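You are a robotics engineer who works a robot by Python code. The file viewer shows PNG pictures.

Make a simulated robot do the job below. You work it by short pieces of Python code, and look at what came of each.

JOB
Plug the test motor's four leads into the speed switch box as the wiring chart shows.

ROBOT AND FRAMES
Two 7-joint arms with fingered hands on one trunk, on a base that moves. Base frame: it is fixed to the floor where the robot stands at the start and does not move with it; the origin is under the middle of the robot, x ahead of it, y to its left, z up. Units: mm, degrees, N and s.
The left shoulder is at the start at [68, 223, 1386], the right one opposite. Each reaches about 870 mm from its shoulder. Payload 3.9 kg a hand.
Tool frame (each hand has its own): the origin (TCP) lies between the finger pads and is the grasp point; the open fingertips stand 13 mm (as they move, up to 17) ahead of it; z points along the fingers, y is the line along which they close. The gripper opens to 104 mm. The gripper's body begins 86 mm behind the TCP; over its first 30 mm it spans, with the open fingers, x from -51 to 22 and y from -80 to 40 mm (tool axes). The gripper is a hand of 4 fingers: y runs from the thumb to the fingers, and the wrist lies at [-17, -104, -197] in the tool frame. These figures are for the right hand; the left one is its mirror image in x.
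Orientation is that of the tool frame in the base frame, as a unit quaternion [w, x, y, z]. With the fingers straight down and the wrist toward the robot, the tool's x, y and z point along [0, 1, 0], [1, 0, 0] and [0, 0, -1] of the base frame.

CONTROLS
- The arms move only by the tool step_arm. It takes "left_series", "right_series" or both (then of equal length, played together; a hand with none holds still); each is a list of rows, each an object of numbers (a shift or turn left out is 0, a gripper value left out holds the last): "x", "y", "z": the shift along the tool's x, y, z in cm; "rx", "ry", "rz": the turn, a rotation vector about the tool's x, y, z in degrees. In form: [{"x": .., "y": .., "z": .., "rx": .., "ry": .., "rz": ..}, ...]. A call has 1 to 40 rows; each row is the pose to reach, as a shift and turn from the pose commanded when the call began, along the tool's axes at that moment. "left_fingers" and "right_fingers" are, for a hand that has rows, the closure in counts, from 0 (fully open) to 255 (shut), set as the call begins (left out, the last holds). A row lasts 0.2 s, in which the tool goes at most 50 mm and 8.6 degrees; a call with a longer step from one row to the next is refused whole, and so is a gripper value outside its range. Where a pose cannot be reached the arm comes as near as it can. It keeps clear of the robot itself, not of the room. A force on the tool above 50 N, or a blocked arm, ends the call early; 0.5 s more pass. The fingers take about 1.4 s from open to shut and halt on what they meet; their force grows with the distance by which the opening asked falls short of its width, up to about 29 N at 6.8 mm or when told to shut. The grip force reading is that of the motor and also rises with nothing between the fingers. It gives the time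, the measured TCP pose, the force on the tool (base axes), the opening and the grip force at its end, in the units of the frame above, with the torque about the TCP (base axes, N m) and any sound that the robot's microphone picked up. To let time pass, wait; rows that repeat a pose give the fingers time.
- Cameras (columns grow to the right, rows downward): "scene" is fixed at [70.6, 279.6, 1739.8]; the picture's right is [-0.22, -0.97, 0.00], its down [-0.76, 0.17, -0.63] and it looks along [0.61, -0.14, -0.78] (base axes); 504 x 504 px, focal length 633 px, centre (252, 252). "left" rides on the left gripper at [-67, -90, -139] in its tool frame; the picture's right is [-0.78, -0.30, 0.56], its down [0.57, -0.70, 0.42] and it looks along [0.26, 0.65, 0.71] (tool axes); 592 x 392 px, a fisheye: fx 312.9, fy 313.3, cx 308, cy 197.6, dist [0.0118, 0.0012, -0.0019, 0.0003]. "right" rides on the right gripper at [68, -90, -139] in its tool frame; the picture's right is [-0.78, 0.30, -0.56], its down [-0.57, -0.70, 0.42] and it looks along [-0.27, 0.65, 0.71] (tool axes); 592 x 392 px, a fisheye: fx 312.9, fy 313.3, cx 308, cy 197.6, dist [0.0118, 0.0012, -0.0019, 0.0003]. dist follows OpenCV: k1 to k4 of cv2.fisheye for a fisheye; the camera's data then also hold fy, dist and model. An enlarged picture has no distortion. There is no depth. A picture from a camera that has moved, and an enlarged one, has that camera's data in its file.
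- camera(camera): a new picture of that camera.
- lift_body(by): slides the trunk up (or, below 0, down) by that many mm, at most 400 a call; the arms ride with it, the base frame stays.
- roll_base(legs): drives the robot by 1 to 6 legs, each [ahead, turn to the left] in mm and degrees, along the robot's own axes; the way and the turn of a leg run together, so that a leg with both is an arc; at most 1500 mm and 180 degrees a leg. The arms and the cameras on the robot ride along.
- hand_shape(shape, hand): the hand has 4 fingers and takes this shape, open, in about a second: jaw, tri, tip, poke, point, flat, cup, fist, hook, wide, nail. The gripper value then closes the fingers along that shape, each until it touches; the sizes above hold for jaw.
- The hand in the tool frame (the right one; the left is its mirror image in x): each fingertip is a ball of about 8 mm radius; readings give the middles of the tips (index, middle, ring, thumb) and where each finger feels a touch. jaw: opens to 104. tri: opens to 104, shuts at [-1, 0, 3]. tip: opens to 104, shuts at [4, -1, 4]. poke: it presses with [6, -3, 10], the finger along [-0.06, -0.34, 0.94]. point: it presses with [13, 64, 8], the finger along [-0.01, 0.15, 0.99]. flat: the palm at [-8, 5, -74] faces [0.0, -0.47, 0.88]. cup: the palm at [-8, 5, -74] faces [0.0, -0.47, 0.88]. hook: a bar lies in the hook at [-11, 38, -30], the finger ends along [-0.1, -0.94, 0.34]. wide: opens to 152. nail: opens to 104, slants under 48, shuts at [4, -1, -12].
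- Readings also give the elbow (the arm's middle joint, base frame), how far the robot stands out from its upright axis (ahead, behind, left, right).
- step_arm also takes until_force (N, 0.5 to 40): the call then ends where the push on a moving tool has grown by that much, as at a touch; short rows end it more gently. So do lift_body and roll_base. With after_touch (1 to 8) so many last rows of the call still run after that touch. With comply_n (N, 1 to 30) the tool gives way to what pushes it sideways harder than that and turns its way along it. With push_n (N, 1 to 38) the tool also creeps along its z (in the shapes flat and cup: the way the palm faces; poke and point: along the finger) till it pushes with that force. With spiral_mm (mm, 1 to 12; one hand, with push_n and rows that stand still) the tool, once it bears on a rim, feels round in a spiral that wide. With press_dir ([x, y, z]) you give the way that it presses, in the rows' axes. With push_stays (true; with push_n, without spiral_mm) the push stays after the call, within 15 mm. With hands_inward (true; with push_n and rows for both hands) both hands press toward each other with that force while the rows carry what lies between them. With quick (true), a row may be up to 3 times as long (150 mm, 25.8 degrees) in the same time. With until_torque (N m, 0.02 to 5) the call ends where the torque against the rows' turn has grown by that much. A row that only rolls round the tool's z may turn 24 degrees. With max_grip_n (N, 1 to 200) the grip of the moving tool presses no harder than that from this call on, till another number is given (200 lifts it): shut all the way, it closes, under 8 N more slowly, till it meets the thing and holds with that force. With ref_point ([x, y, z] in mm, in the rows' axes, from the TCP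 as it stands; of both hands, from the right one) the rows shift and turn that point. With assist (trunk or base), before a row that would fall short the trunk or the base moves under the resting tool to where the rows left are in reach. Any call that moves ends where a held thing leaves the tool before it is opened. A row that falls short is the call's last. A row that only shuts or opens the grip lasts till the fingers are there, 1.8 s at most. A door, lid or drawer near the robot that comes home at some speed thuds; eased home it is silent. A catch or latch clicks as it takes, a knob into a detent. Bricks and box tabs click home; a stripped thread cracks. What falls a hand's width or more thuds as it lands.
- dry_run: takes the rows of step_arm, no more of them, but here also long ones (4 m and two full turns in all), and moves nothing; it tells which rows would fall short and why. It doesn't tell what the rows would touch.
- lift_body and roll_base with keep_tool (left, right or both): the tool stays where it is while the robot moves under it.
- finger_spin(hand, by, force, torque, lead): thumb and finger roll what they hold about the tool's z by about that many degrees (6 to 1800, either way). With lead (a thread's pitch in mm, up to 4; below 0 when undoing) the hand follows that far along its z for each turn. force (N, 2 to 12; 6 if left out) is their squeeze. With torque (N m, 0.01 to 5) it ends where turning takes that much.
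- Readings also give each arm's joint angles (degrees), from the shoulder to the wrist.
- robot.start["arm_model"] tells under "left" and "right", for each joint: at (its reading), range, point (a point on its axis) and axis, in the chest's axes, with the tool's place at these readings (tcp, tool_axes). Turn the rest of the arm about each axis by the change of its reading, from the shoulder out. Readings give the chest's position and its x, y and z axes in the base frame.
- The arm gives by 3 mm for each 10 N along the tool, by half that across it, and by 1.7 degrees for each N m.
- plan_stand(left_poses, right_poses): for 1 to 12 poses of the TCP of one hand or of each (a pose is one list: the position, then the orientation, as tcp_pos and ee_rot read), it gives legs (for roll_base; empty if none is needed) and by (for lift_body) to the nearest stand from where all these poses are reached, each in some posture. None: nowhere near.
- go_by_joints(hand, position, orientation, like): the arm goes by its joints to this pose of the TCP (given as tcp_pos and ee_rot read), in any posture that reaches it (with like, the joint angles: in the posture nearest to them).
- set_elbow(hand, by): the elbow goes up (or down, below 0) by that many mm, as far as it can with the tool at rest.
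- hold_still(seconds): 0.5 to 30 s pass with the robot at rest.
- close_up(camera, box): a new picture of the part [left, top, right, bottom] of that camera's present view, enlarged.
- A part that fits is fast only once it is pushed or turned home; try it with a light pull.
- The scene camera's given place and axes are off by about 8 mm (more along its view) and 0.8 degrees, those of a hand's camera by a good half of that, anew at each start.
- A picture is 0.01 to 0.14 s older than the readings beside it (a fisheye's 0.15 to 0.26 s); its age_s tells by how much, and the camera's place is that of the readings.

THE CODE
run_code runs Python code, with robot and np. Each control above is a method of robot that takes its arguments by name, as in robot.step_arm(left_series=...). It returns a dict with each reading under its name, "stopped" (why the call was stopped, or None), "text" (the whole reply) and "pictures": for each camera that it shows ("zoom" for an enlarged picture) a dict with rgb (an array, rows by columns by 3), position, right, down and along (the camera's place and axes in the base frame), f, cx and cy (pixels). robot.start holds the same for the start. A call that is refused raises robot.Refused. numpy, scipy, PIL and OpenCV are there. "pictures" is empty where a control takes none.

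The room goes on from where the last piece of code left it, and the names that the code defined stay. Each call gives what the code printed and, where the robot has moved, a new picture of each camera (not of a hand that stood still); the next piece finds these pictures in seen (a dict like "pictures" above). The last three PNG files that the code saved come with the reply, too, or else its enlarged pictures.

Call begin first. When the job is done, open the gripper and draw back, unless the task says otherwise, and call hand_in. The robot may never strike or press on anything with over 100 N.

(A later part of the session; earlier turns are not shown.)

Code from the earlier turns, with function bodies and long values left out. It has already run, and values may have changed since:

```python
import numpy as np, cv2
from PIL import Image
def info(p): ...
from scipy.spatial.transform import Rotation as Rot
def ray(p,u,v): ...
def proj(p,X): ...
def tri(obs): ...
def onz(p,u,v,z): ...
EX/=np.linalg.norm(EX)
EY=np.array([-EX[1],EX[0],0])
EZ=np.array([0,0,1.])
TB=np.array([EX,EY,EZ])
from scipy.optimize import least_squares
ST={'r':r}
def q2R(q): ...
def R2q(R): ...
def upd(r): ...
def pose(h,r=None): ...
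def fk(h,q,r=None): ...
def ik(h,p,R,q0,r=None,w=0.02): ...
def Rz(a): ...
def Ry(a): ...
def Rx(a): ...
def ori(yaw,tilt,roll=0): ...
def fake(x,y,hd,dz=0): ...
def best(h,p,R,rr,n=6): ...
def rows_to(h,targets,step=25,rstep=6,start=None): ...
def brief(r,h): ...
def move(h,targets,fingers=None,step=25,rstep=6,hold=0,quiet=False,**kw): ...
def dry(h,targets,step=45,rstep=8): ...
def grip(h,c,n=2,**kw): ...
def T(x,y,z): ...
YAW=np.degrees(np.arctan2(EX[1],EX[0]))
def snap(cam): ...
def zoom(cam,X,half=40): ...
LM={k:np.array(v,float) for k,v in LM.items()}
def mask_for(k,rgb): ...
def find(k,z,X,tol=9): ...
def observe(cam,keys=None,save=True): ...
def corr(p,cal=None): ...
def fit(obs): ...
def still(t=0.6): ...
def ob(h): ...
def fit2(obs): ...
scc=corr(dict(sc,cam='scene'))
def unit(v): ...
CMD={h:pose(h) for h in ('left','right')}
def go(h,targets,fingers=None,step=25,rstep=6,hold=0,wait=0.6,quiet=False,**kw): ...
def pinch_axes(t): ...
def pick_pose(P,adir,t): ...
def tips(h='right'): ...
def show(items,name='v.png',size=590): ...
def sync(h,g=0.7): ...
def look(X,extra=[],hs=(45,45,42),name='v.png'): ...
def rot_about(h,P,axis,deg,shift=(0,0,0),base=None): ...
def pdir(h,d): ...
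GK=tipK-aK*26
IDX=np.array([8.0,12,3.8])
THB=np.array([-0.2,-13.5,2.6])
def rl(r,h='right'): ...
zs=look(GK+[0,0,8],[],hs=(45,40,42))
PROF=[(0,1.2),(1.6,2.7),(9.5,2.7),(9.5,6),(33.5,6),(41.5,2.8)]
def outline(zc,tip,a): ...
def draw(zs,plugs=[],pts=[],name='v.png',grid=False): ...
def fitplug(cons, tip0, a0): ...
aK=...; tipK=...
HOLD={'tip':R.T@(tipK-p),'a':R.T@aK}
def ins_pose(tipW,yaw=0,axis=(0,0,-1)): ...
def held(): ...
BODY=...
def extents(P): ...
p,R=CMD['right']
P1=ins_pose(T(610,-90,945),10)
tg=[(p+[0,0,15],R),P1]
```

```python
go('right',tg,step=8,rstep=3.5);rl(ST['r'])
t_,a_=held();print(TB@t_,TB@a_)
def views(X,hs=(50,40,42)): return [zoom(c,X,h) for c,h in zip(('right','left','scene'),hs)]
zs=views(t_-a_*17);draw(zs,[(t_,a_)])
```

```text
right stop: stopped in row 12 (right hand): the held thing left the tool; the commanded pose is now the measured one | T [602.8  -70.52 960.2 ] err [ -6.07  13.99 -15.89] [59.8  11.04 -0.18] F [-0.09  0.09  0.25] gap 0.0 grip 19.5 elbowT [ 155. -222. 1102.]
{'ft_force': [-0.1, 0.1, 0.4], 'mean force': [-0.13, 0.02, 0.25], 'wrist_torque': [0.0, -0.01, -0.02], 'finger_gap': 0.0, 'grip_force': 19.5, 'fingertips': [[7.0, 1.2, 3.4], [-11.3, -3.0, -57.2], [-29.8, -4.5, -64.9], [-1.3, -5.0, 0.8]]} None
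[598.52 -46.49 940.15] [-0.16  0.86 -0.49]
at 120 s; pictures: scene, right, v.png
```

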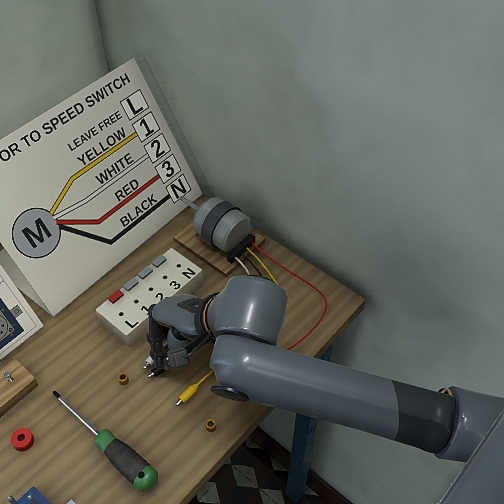

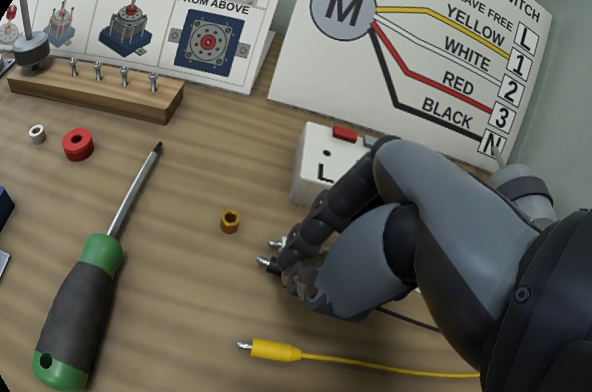

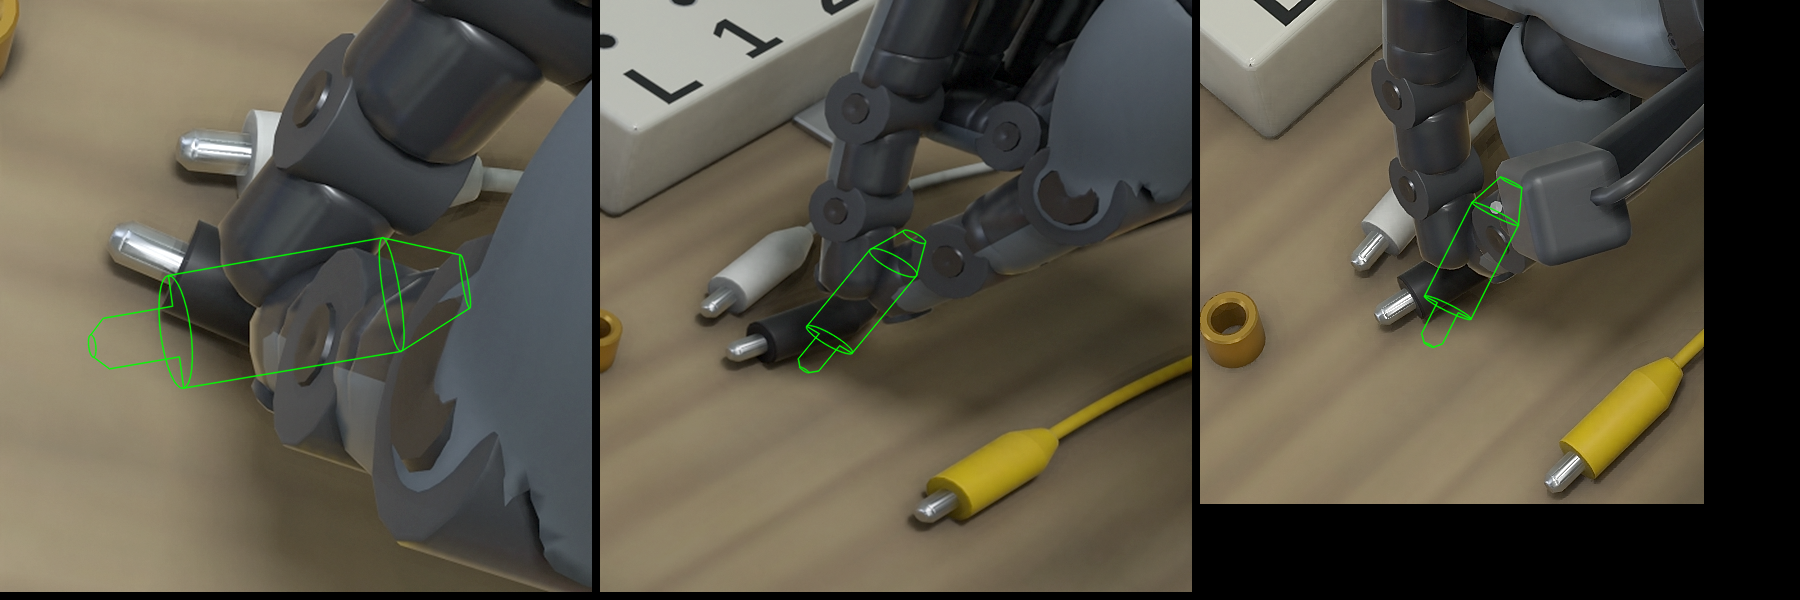

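```python
CMD['right']=pose('right');p,R=CMD['right']
go('right',[(p+[0,0,30],R),(T(560,-60,1040),ori(YAW,10))],fingers=200,max_grip_n=7)
r=upd(robot.hand_shape(shape='nail',hand='right'))
for c in (150,190,220): grip('right',c)
go('left',[(T(600,130,1030),ori(YAW-25,-40))])
still()
p,R=pose('right')
zs=[zoom('left',p+[0,0,25],50),zoom('right',p+R@[4,0,-12],50)]
tp=tips()
show([(z,[(tp[0],7),(tp[3],7)]) for z in zs])
print(TB@zs[0]['position'])
```

```text
right stop: None | T [ 561.77  -58.57 1039.4 ] err [ 1.77  1.43 -0.6 ] [-0.36 -0.02 -0.05] F [-0.03 -0.15  0.21] gap 21.3 grip 0.0 elbowT [ 161. -254. 1107.]
right c 150 gap 42.8 grip 0.1 tips [[10.0, 28.4, -12.8], [-11.2, -2.8, -46.8], [-30.7, -7.9, -54.2], [0.3, -29.3, -12.8]] F [-1.1, 0.3, -0.4] None
right c 190 gap 25.4 grip 0.2 tips [[9.4, 19.9, -11.7], [-11.2, -2.8, -46.8], [-30.7, -7.9, -54.2], [1.0, -22.2, -13.3]] F [0.3, -0.3, -0.6] None
right c 220 gap 14.1 grip 0.2 tips [[8.3, 14.5, -11.1], [-11.1, -4.0, -45.7], [-30.7, -7.9, -54.2], [1.2, -15.5, -12.5]] F [0.2, 0.4, 0.0] None
left stop: None | T [ 600.02  129.46 1030.3 ] err [ 0.02 -0.54  0.3 ] [0.21 0.34 0.27] F [0.03 0.07 0.34] gap 22.2 grip 0.2 elbowT [ 238.  433. 1145.]
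[ 535.33  200.23 1181.7 ]
at 131 s; pictures: scene, right, left, v.png
```

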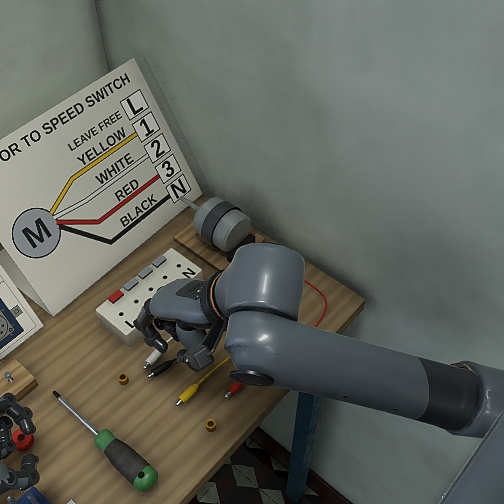

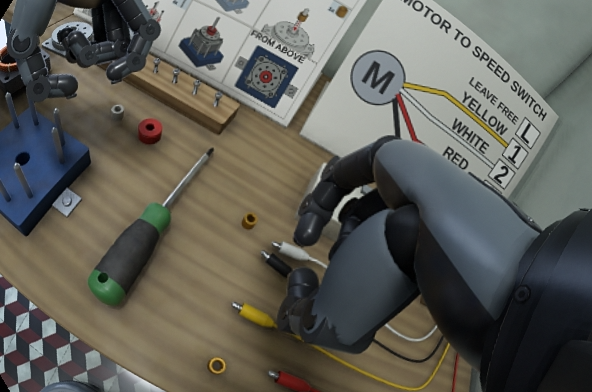

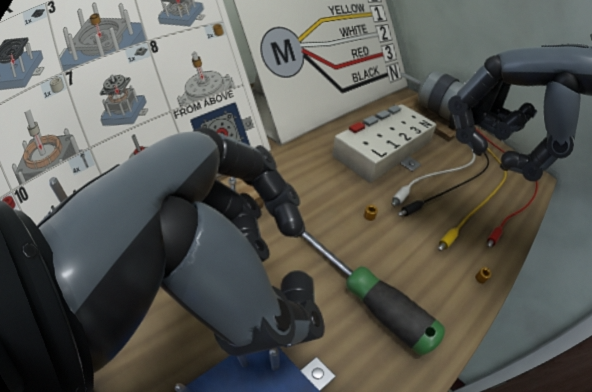

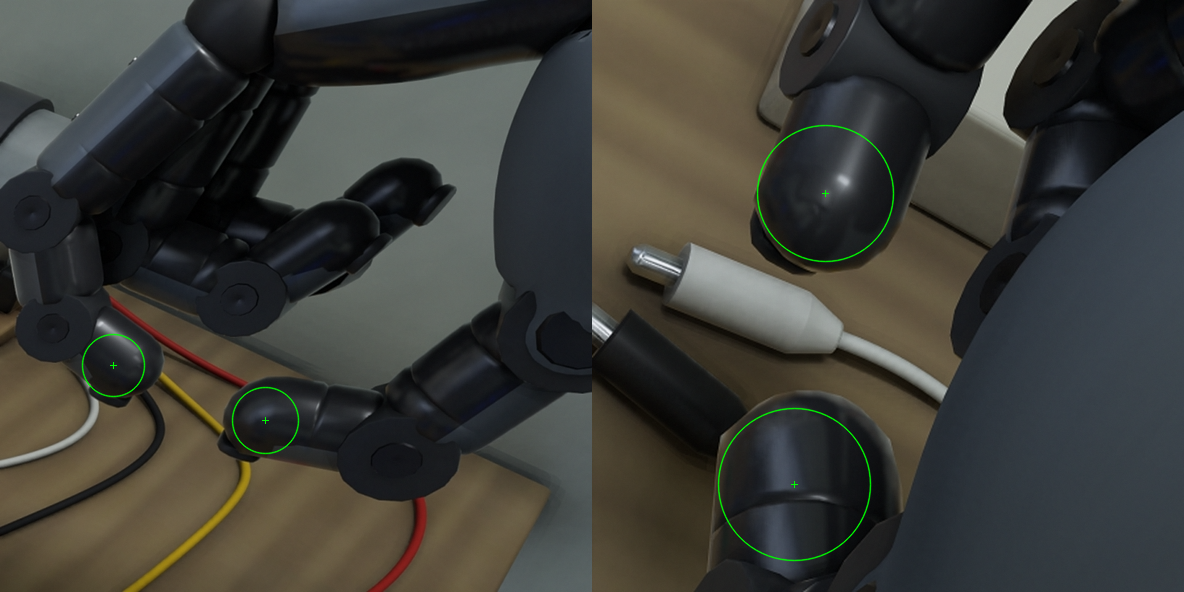

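```python
r=upd(robot.hand_shape(shape='tip',hand='right'));grip('right',208)
go('right',[(T(570,-150,1030),ori(YAW,10))])
zs=views(T(615,-62,926),(55,35,42));draw(zs,[],[LM['ring2']])
```

```text
right c 208 gap 20.8 grip 0.1 tips [[8.1, 15.4, 4.2], [-11.1, -4.0, -45.7], [-30.7, -7.9, -54.2], [-0.1, -19.3, 2.6]] F [0.3, 0.6, 0.6] None
right stop: None | T [ 572.93 -149.06 1030.5 ] err [2.93 0.94 0.5 ] [-0.2  -0.08  0.05] F [ 0.08 -0.07 -0.24] gap 20.8 grip 0.1 elbowT [ 144. -287. 1124.]
at 136 s; pictures: scene, right, v.png
```

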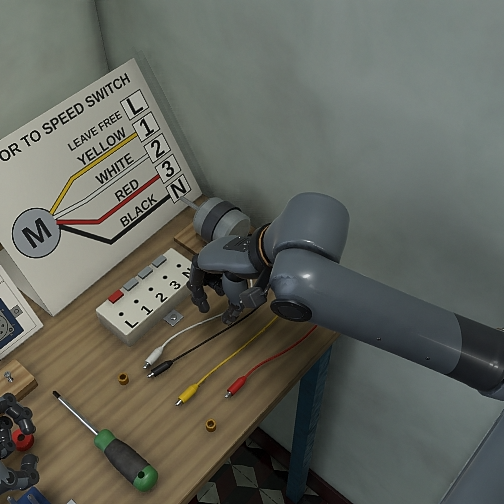

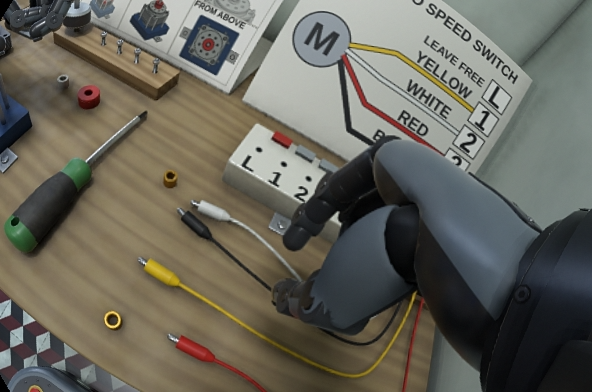

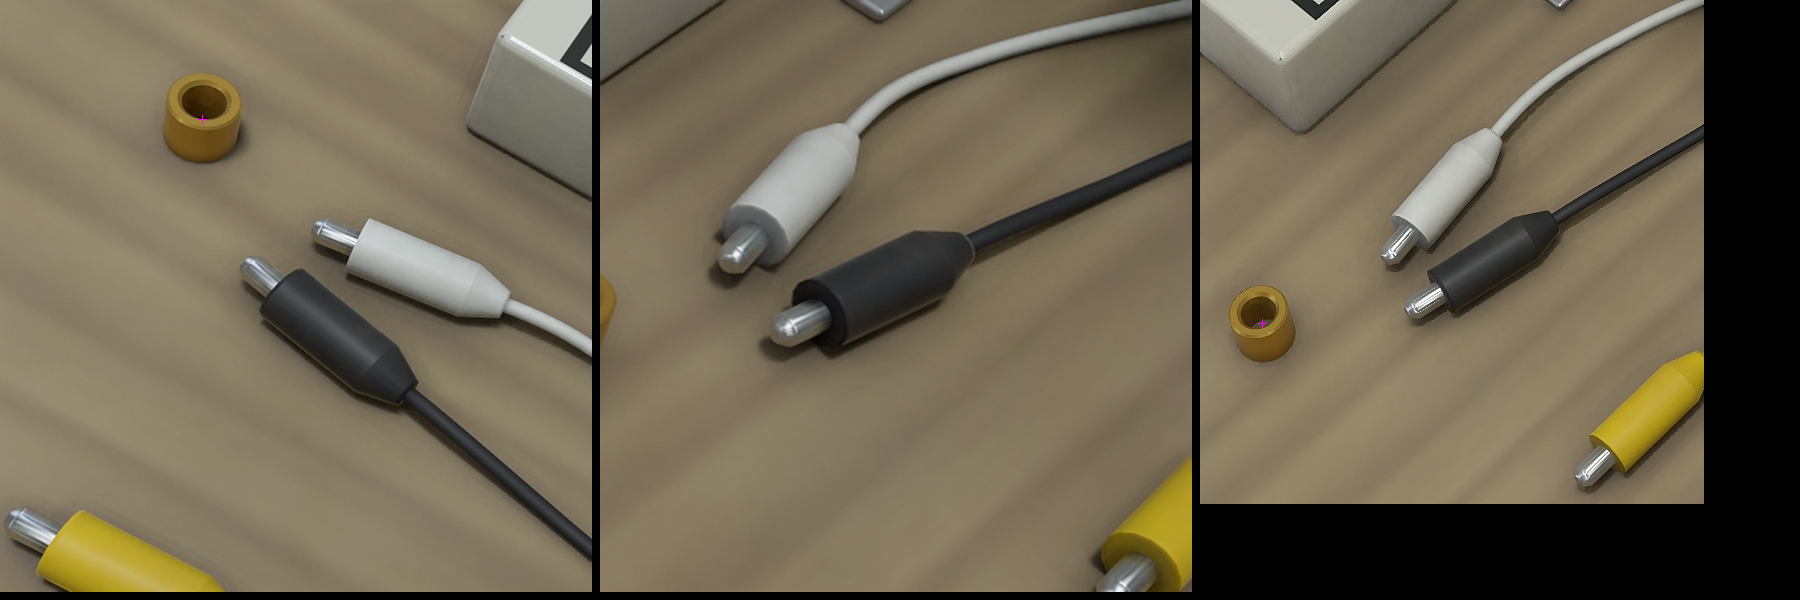

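```python
tipK,aK=fitplug([(zs[0],'pt',249,265,1.8),(zs[0],'pt',409,393,41.3),(zs[1],'pt',186,329,1.8),(zs[1],'pt',363,248,41.3),(zs[2],'pt',213,311,1.8),(zs[2],'pt',354,220,41.3)],T(618,-42,926),EY)
tipW,aW=fitplug([(zs[0],'pt',322,231,1.8),(zs[0],'pt',506,305,41.3),(zs[1],'pt',133,259,1.8),(zs[1],'pt',246,136,41.3),(zs[2],'pt',190,256,1.8),(zs[2],'pt',294,136,41.3)],T(632,-54,926),EY)
for t_,a_ in ((tipK,aK),(tipW,aW)): print(TB@t_,TB@a_,TB@(t_-21*a_),TB@(t_-41.5*a_))
draw(zs,[(tipK,aK),(tipW,aW)])
```

```text
fit res [-0.3 -0.1 -0.2 -0.5 -0.  -0.2 -0.2  0.  -0.2  0.1  0.1  0.   0.5 -0.1  0.3  0.3  0.1  0.2]
fit res [-0.3  0.2 -0.  -0.2 -0.1 -0.1 -0.1  0.1 -0.1 -0.1  0.1 -0.1  0.3 -0.1  0.1  0.4 -0.1  0.2]
[618.93 -46.91 927.12] [0.2  0.98 0.  ] [614.79 -67.5  927.02] [610.76 -87.6  926.92]
[633.36 -53.41 926.23] [-0.13  0.99 -0.01] [636.06 -74.24 926.5 ] [638.7  -94.56 926.76]
at 136 s; pictures: v.png
```

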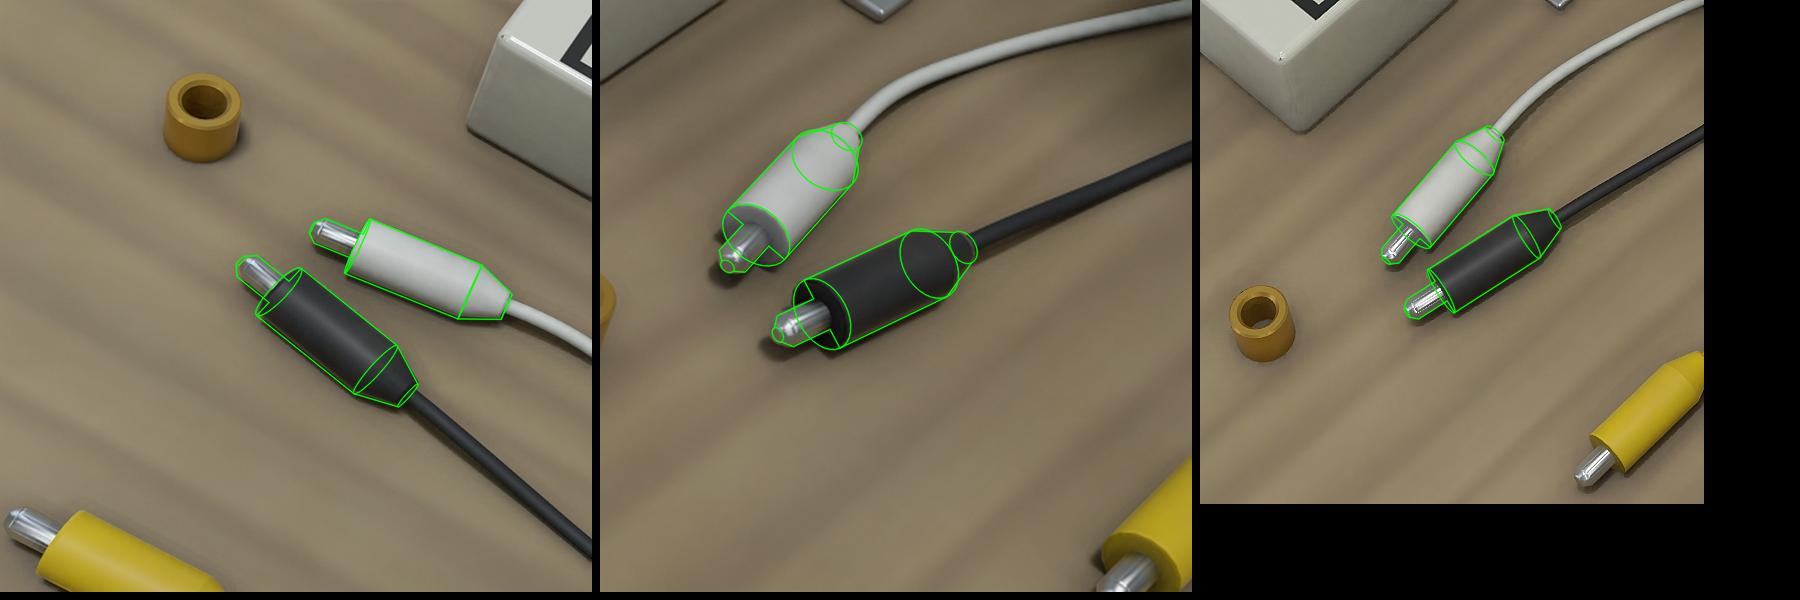

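```python
grip('right',195)
ix=np.array(ST['r']['right_fingertips'][0])
_,Rr=pick_pose(T(0,0,0),EY,22);Rr=Rot.from_rotvec(EY*np.radians(14)).as_matrix()@Rr
def at_index(P): return (P-Rr@ix,Rr)
sync('right',0.6)
go('right',[at_index(T(624.3,-66,955))]);sync('right',0.5)
go('right',[at_index(T(624.3,-66,931.5))],step=1.5,until_force=3);print((TB@tips().T).T)
rl(ST['r'])
zs=views(T(615,-62,930),(55,35,42));draw(zs,[],list(tips()[[0,3]]))
```

```text
right c 195 gap 25.6 grip 0.0 tips [[7.8, 19.1, 4.1], [-11.1, -4.0, -45.7], [-30.7, -7.9, -54.2], [-0.2, -21.7, 3.3]] F [0.7, 0.4, 0.0] None
right stop: None | T [603.33 -68.3  962.7 ] err [-1.42  0.36  0.41] [-0.05 -0.19 -0.05] F [0.35 0.2  0.11] gap 26.0 grip 0.1 elbowT [ 207. -211. 1103.]
right stop: None | T [604.48 -67.41 939.  ] err [-0.26  1.25  0.21] [ 0.23  0.05 -0.2 ] F [-0.25 -0.    0.26] gap 23.7 grip 0.0 elbowT [ 204. -214. 1102.]
[[ 624.94  -64.93  930.92]
 [ 604.75  -93.4   978.4 ]
 [ 595.1  -112.59  981.58]
 [ 584.22  -59.79  942.6 ]]
{'ft_force': [-0.4, -0.4, 0.0], 'mean force': [-0.2, -0.15, 0.26], 'wrist_torque': [-0.02, -0.02, -0.03], 'finger_gap': 23.7, 'grip_force': 0.0, 'fingertips': [[7.8, 20.2, 4.6], [-11.1, -4.0, -45.7], [-30.7, -7.9, -54.2], [-0.2, -21.7, 3.3]]} None
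at 143 s; pictures: scene, right, v.png
```

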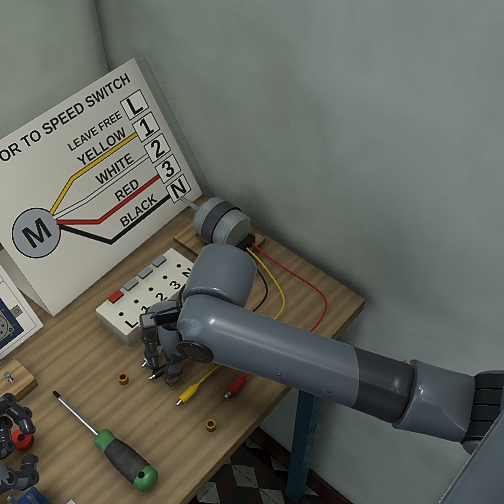

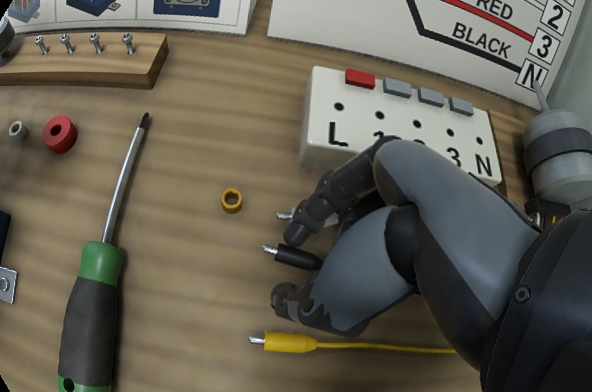

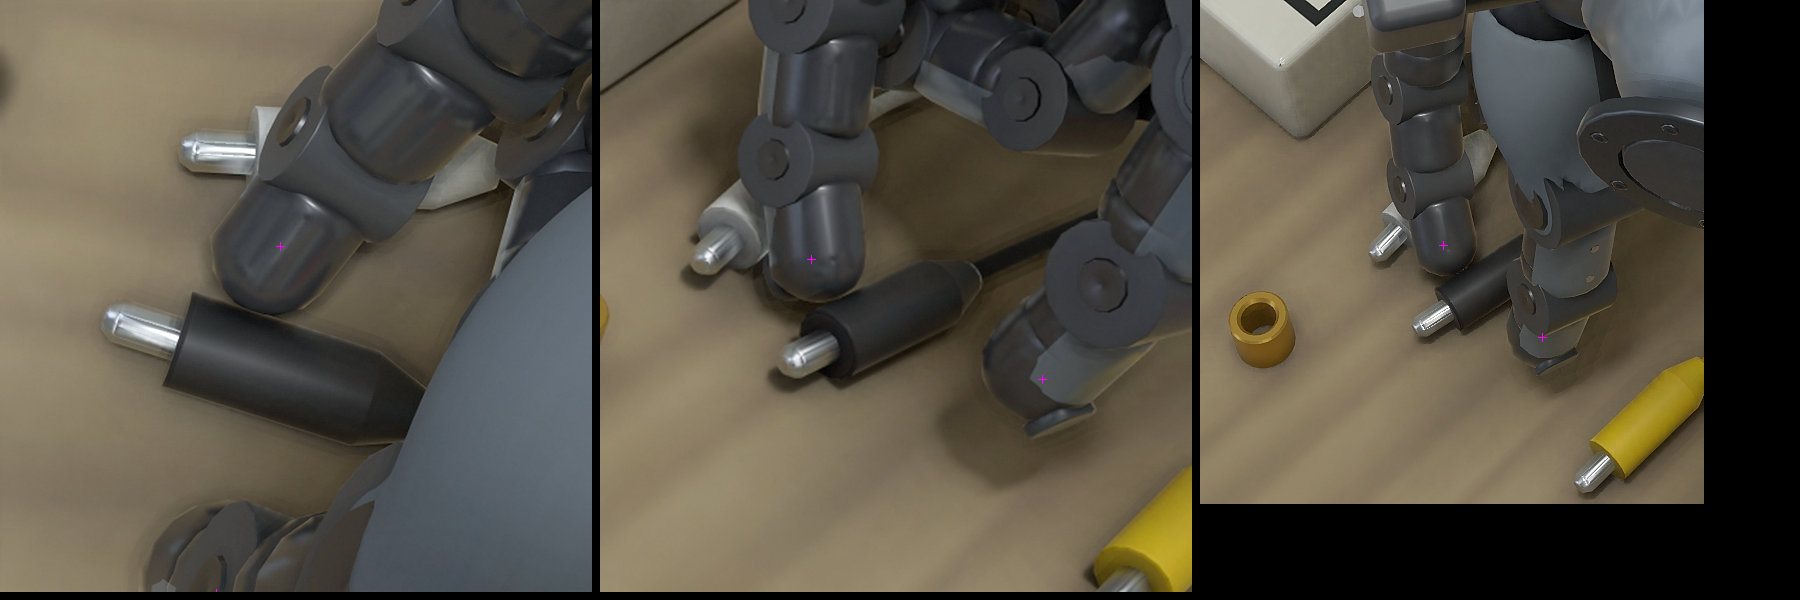

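```python
go('right',[at_index(T(608,-66,931.8))],step=1.5,until_force=4)
go('right',[at_index(T(611,-66,933)),at_index(T(611,-66,965)),(T(575,-140,1010),ori(YAW,15))],step=12)
zs=views(T(605,-62,926),(55,35,42));draw(zs,[],[LM['ring2']])
```

```text
right stop: None | T [589.57 -69.07 939.3 ] err [ 1.13 -0.4   0.21] [ 0.23  0.05 -0.2 ] F [-0.08  0.08 -0.02] gap 23.7 grip 0.1 elbowT [ 192. -216. 1101.]
right stop: None | T [ 576.19 -139.78 1009.8 ] err [ 1.19  0.22 -0.2 ] [0.11 0.15 0.02] F [-0.1  -0.45 -0.03] gap 23.7 grip 0.1 elbowT [ 137. -281. 1119.]
at 149 s; pictures: scene, right, v.png
```

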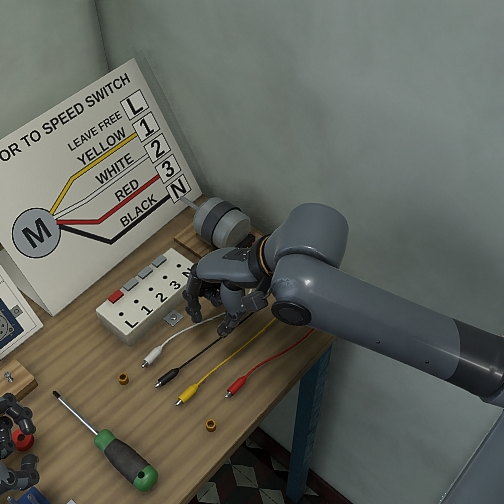

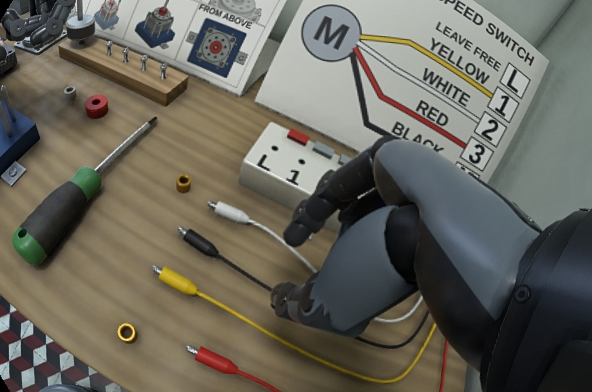

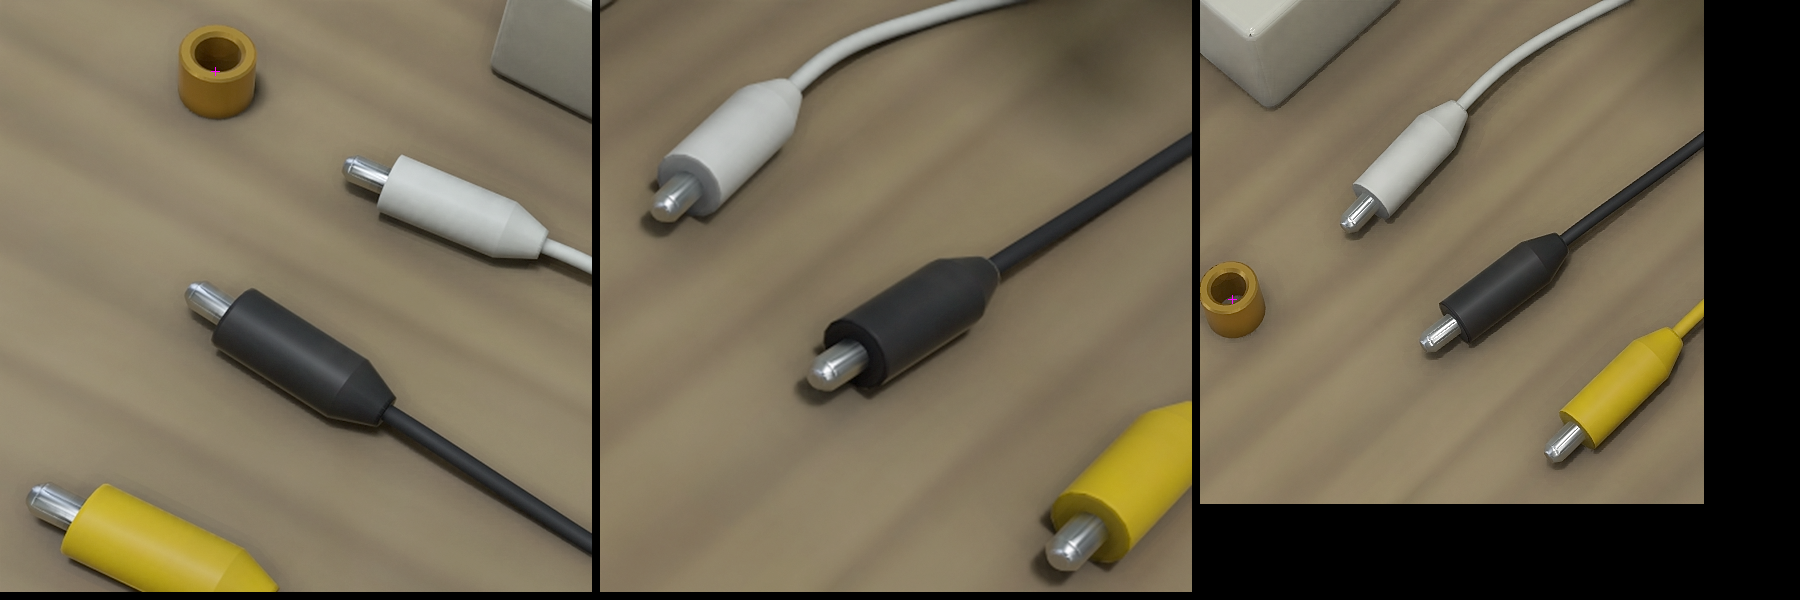

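```python
tipK,aK=fitplug([(zs[0],'pt',195,293,1.8),(zs[0],'pt',387,413,41.3),(zs[1],'pt',222,375,1.8),(zs[1],'pt',389,271,41.3),(zs[2],'pt',229,344,1.8),(zs[2],'pt',362,241,41.3)],T(598,-46,926),EY)
print(TB@tipK,TB@aK)
IDX=np.array([7.3,9,4.3]);THB=np.array([-0.2,-11.8,2.8]);MID=(IDX+THB)/2
ZT=920.6
def approach(tip,a,t=41,roll=3,s_=25.5,c=208,via=[]):
    a=unit([a[0],a[1],0]);G=tip-a*s_;G[2]=ZT+9.3
    P=pick_pose(G,a,t);P=rot_about('right',G,a,roll,base=P)
    go('right',via+[(P[0]+[0,0,30],P[1])],fingers=c);sync('right',0.5)
    go('right',[(P[0]+[0,0,12],P[1])],step=4,until_force=3);sync('right',0.4)
    go('right',[(P[0]+[0,0,3.5],P[1])],step=1,until_force=2)
    print((TB@tips().T).T,'G',TB@G);return G,P
GK,PK=approach(tipK,aK)
zs=views(GK,(45,35,42));draw(zs,[(tipK,aK)],list(tips()[[0,3]]))
```

```text
fit res [-0.1 -0.  -0.1 -0.3  0.4  0.1 -0.2  0.1 -0.2 -0.   0.2 -0.2  0.5 -0.2  0.2  0.2 -0.3  0.1]
[600.03 -44.09 926.12] [ 0.13  0.99 -0.02]
right stop: None | T [595.4  -73.63 961.7 ] err [-0.65  0.91  1.7 ] [-0.07  0.41 -0.  ] F [-0.01  0.12  0.03] gap 19.6 grip 0.2 elbowT [ 129. -219. 1103.]
right stop: None | T [597.   -76.18 941.9 ] err [ 0.95 -1.64 -0.1 ] [ 0.04 -0.05 -0.07] F [-0.14  0.07 -0.47] gap 19.6 grip 0.0 elbowT [ 128. -215. 1100.]
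right stop: None | T [596.85 -74.2  932.8 ] err [ 0.8   0.34 -0.7 ] [ 0.04 -0.05 -0.07] F [-0.15  0.01 -0.03] gap 19.6 grip 0.1 elbowT [ 127. -215. 1101.]
[[ 614.33  -72.92  931.1 ]
 [ 584.11 -110.63  960.86]
 [ 569.74 -126.01  955.68]
 [ 581.46  -64.9   934.11]] G [596.83 -69.39 929.9 ]
at 156 s; pictures: scene, right, v.png
```

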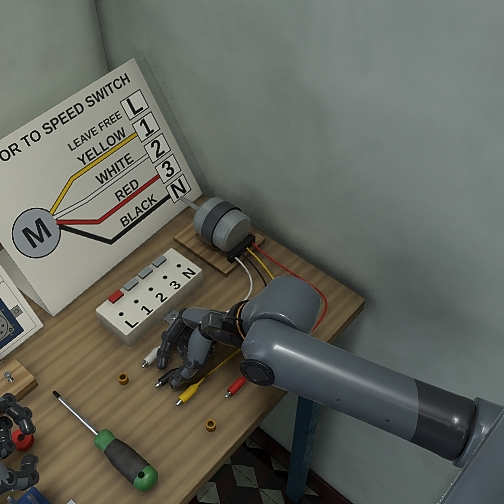

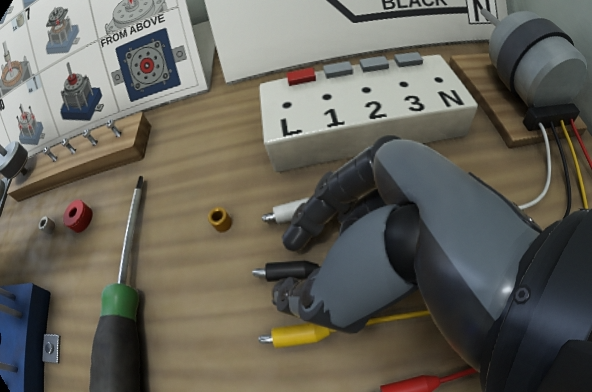

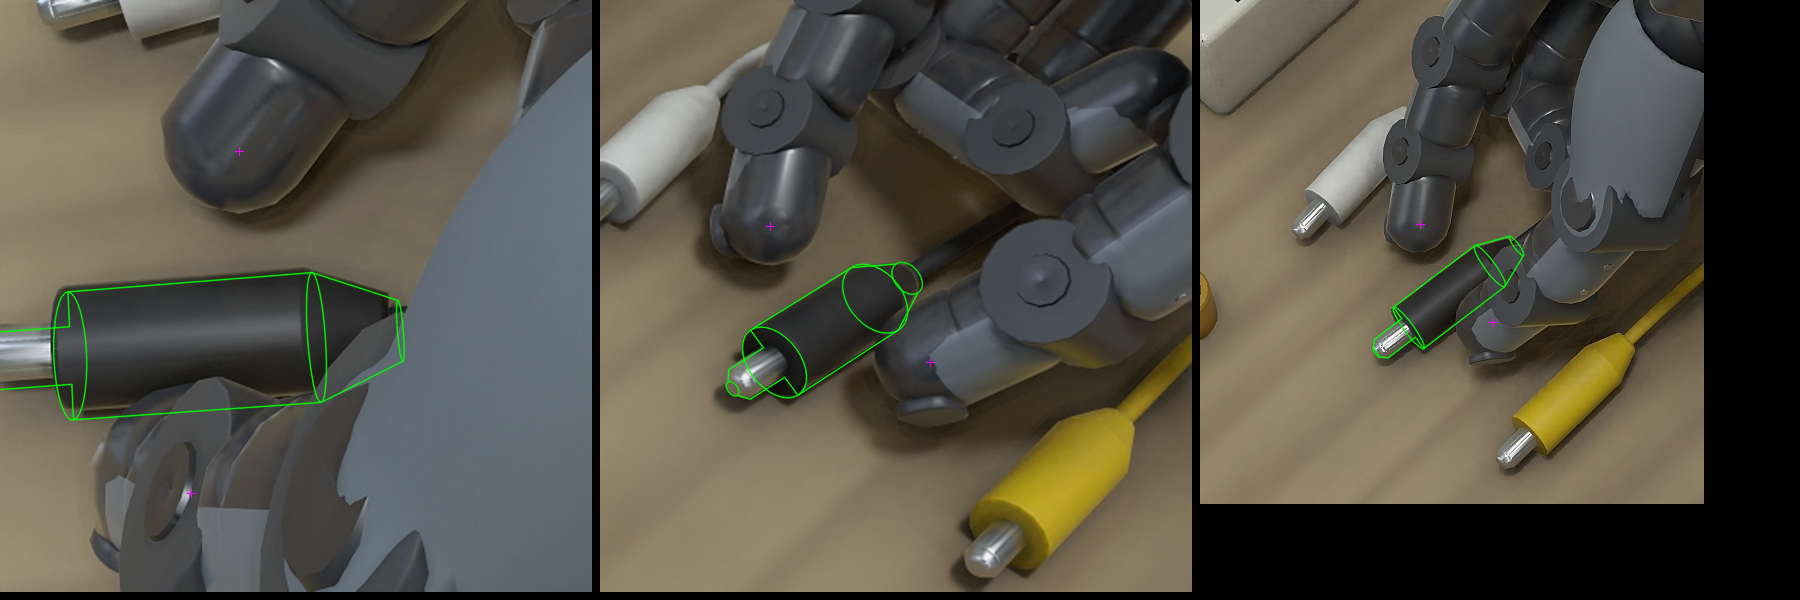

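```python
def close_on_table(g=7,push=3):
    r=upd(robot.step_arm(right_series=[dict(x=0)]*3,push_n=2.5,press_dir=pdir('right',[0,0,-1])));rl(r)
    r=upd(robot.step_arm(right_series=[dict(x=0)]*8,right_fingers=255,max_grip_n=g,push_n=push,press_dir=pdir('right',[0,0,-1])));rl(r)
    still();CMD['right']=pose('right');print((TB@tips().T).T)
p,R=CMD['right']
go('right',[(p+T(-1.5,0,0),R)])
go('right',[(p+T(-1.5,0,-6),R)],step=0.8,until_force=1.8)
close_on_table()
p,R=CMD['right']
go('right',[(p+[0,0,8],R)],step=3);rl(ST['r'])
rl(still(3))
zs=views(GK+[0,0,5],(45,35,42));draw(zs,[],list(tips()[[0,3]]))
```

```text
right stop: None | T [595.91 -74.13 933.2 ] err [ 1.36  0.41 -0.3 ] [ 0.04 -0.05 -0.07] F [-0.14  0.06  0.29] gap 19.6 grip 0.1 elbowT [ 128. -213. 1102.]
right stop: stopped in row 6 (right hand): the force on the tool changed by as much as was asked; the commanded pose now lies on the row's line, as far along as the tool got | T [595.44 -73.41 932.4 ] err [0.89 1.13 4.9 ] [ 0.08 -0.26 -0.15] F [-0.98 -0.12  2.12] gap 17.4 grip 0.0 elbowT [ 125. -215. 1102.]
{'ft_force': [-1.7, 0.1, 2.7], 'mean force': [-0.87, 0.03, 2.17], 'wrist_torque': [0.04, -0.01, -0.01], 'finger_gap': 19.6, 'grip_force': 0.1, 'fingertips': [[7.7, 15.3, 4.1], [-11.2, -2.7, -46.3], [-30.7, -7.9, -54.2], [-0.3, -17.7, 3.4]], 'touch': [[4.3, 18.0, 12.7], None, None, None]} None
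{'ft_force': [0.5, 0.5, 2.9], 'mean force': [0.05, 0.16, 2.9], 'wrist_torque': [0.01, -0.01, -0.03], 'finger_gap': 4.3, 'grip_force': 6.4, 'fingertips': [[7.1, 8.4, 3.9], [-11.4, -2.0, -56.6], [-29.0, -5.1, -63.8], [-1.8, -11.0, 2.4]], 'touch': [[3.4, 4.9, 6.3], None, None, [-0.7, -6.0, 5.2]]} None
[[ 606.8   -70.13  931.46]
 [ 582.25 -117.42  967.12]
 [ 570.69 -131.99  962.09]
 [ 585.45  -68.77  931.38]]
right stop: None | T [595.27 -74.15 938.9 ] err [-0.44 -0.42 -0.9 ] [-0.13  0.08  0.02] F [ 0.35  0.08 -0.07] gap 2.4 grip 3.1 elbowT [ 125. -212. 1104.]
{'ft_force': [2.0, 1.0, -0.2], 'mean force': [0.23, 0.27, -0.07], 'wrist_torque': [0.0, -0.01, -0.02], 'finger_gap': 2.4, 'grip_force': 3.1, 'fingertips': [[8.2, 9.6, 4.7], [-11.4, -3.9, -52.2], [-29.9, -5.6, -60.7], [-1.1, -12.5, 3.5]], 'touch': [[4.1, 5.1, 5.5], None, None, [0.9, -5.1, 6.2]]} None
{'ft_force': [-0.1, -0.2, -0.1], 'mean force': [0.05, 0.0, -0.21], 'wrist_torque': [-0.01, 0.0, -0.01], 'finger_gap': 2.3, 'grip_force': 3.4, 'fingertips': [[7.5, 9.3, 5.4], [-11.4, -3.9, -52.2], [-30.3, -5.9, -60.0], [-1.7, -12.1, 3.0]], 'touch': [[2.9, 5.3, 6.1], None, None, [-1.2, -5.1, 6.1]]} None
at 168 s; pictures: scene, right, v.png
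```

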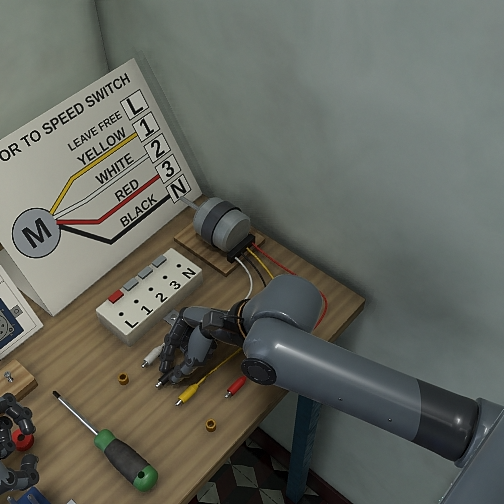

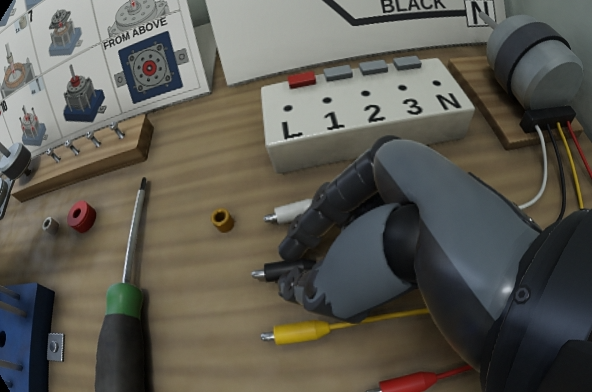

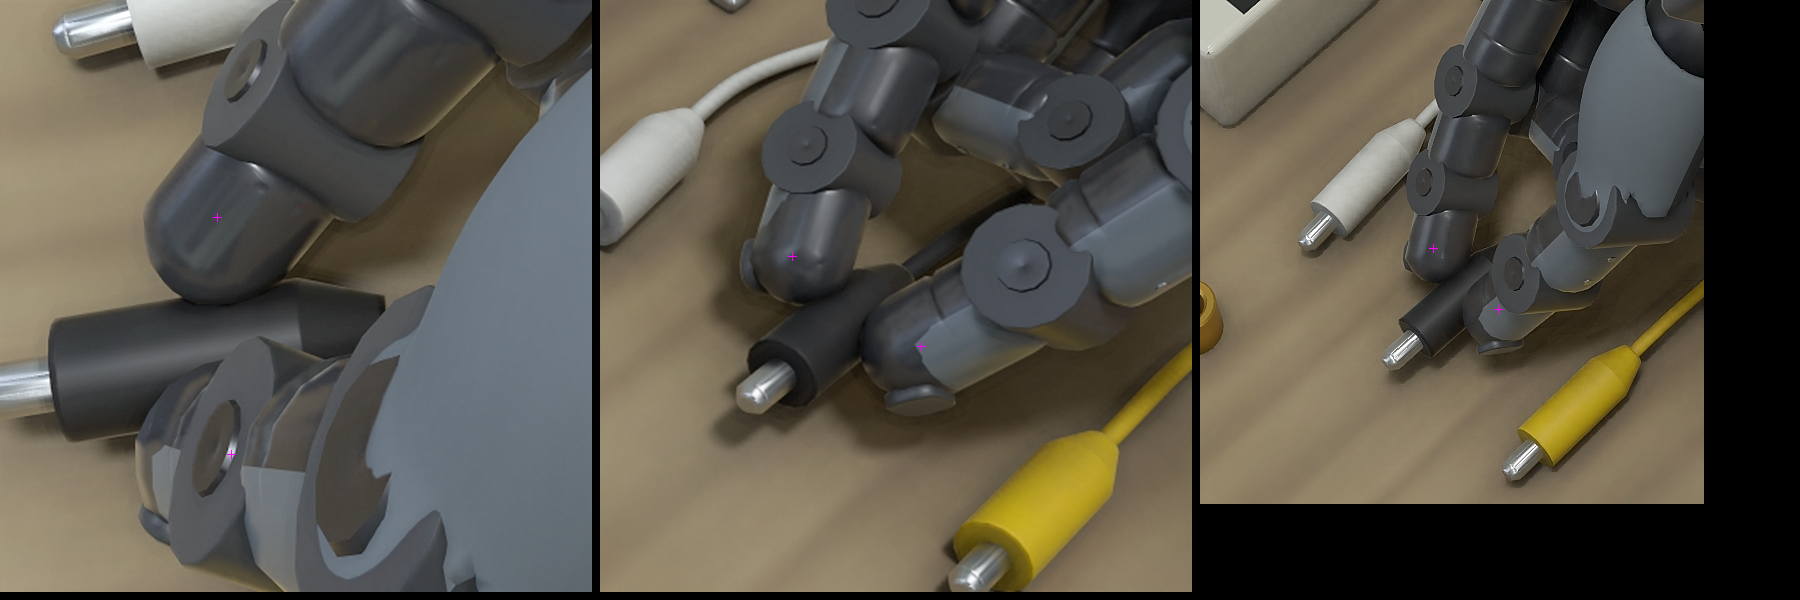

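```python
tipK,aK=fitplug([(zs[0],'pt',62,379,9.5),(zs[0],'ln',70,317,6),(zs[0],'ln',295,279,6),(zs[0],'ln',75,441,6),(zs[1],'pt',150,401,1.8),(zs[1],'pt',296,278,41.3),(zs[2],'pt',189,362,1.8),(zs[2],'pt',217,338,9.5)],tipK+[0,0,6],aK)
def sethold(t_,a_):
    p,R=pose('right');HOLD.update(tip=R.T@(t_-p),a=R.T@a_);print('tipT',TB@t_,TB@a_,'tool',HOLD)
    for t in tips()[[0,3]]: w=t-t_;print('  along',round(-w@a_,1),'off',TB@(w-a_*(w@a_)))
sethold(tipK,aK)
def pitch_pose(tipW,pitch,yaw=0):
    Q=Rz(yaw);A=Q@(EY*np.cos(np.radians(pitch))-EZ*np.sin(np.radians(pitch)))
    return ins_pose(tipW,yaw,A)
for pit,Y in ((15,-48),(30,-54),(45,-62)):
    r=go('right',[pitch_pose(T(600,Y,ZT+9),pit,0)],step=4,rstep=2.5);rl(ST['r'])
    if r['stopped']: break
t_,a_=held();zs=views(t_-a_*17);draw(zs,[(t_,a_)])
```

```text
fit res [-0.1 -0.2 -0.1 -0.1 -0.3 -0.3  0.   0.1 -0.  -0.2 -0.1 -0.1  0.2 -0.3  0.1  0.   0.5  0. ]
tipT [596.51 -42.65 931.82] [ 0.03  1.   -0.02] tool {'tip': array([ 16.02, -10.21,  26.13]), 'a': array([ 0.63, -0.38,  0.68])}
  along 26.8 off [11.74 -0.21  5.05]
  along 26.1 off [-11.64   0.46   5.95]
right stop: None | T [598.75 -77.35 942.2 ] err [-0.54 -0.4  -1.73] [-0.05 -0.16  0.14] F [-0.13  0.06 -0.08] gap 2.3 grip 3.5 elbowT [ 130. -208. 1102.]
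{'ft_force': [-0.4, 0.2, -0.4], 'mean force': [-0.14, -0.03, -0.08], 'wrist_torque': [0.0, -0.02, 0.02], 'finger_gap': 2.3, 'grip_force': 3.5, 'fingertips': [[7.5, 9.3, 5.4], [-11.4, -3.9, -52.2], [-30.3, -5.9, -60.0], [-1.1, -11.7, 2.5]], 'touch': [[4.1, 4.0, 6.2], None, None, [0.2, -4.6, 5.7]]} None
right stop: None | T [598.36 -79.05 948.7 ] err [-0.93 -0.8  -2.23] [ 0.2   0.15 -0.02] F [ 0.34 -0.06 -0.14] gap 2.3 grip 2.8 elbowT [ 148. -214. 1100.]
{'ft_force': [0.3, -0.1, -0.2], 'mean force': [0.31, 0.16, -0.14], 'wrist_torque': [0.0, -0.03, -0.01], 'finger_gap': 2.3, 'grip_force': 2.8, 'fingertips': [[7.5, 9.3, 5.4], [-11.4, -3.9, -52.2], [-30.3, -5.9, -60.0], [-1.1, -11.7, 2.5]], 'touch': [[3.9, 4.1, 6.4], None, None, [0.6, -4.3, 5.5]]} None
right stop: None | T [599.42 -79.97 953.7 ] err [ 0.13 -0.06 -2.78] [-0.01  0.11 -0.  ] F [ 0.18  0.03 -0.23] gap 2.3 grip 2.9 elbowT [ 166. -206. 1100.]
{'ft_force': [0.3, 0.0, 0.6], 'mean force': [0.13, 0.13, -0.23], 'wrist_torque': [0.0, -0.04, -0.04], 'finger_gap': 2.3, 'grip_force': 2.9, 'fingertips': [[7.5, 9.3, 5.4], [-11.4, -3.9, -52.2], [-30.3, -5.9, -60.0], [-1.1, -11.7, 2.5]], 'touch': [[3.6, 4.2, 5.4], None, None, [-0.1, -4.9, 5.4]]} None
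at 175 s; pictures: scene, right, v.png
```

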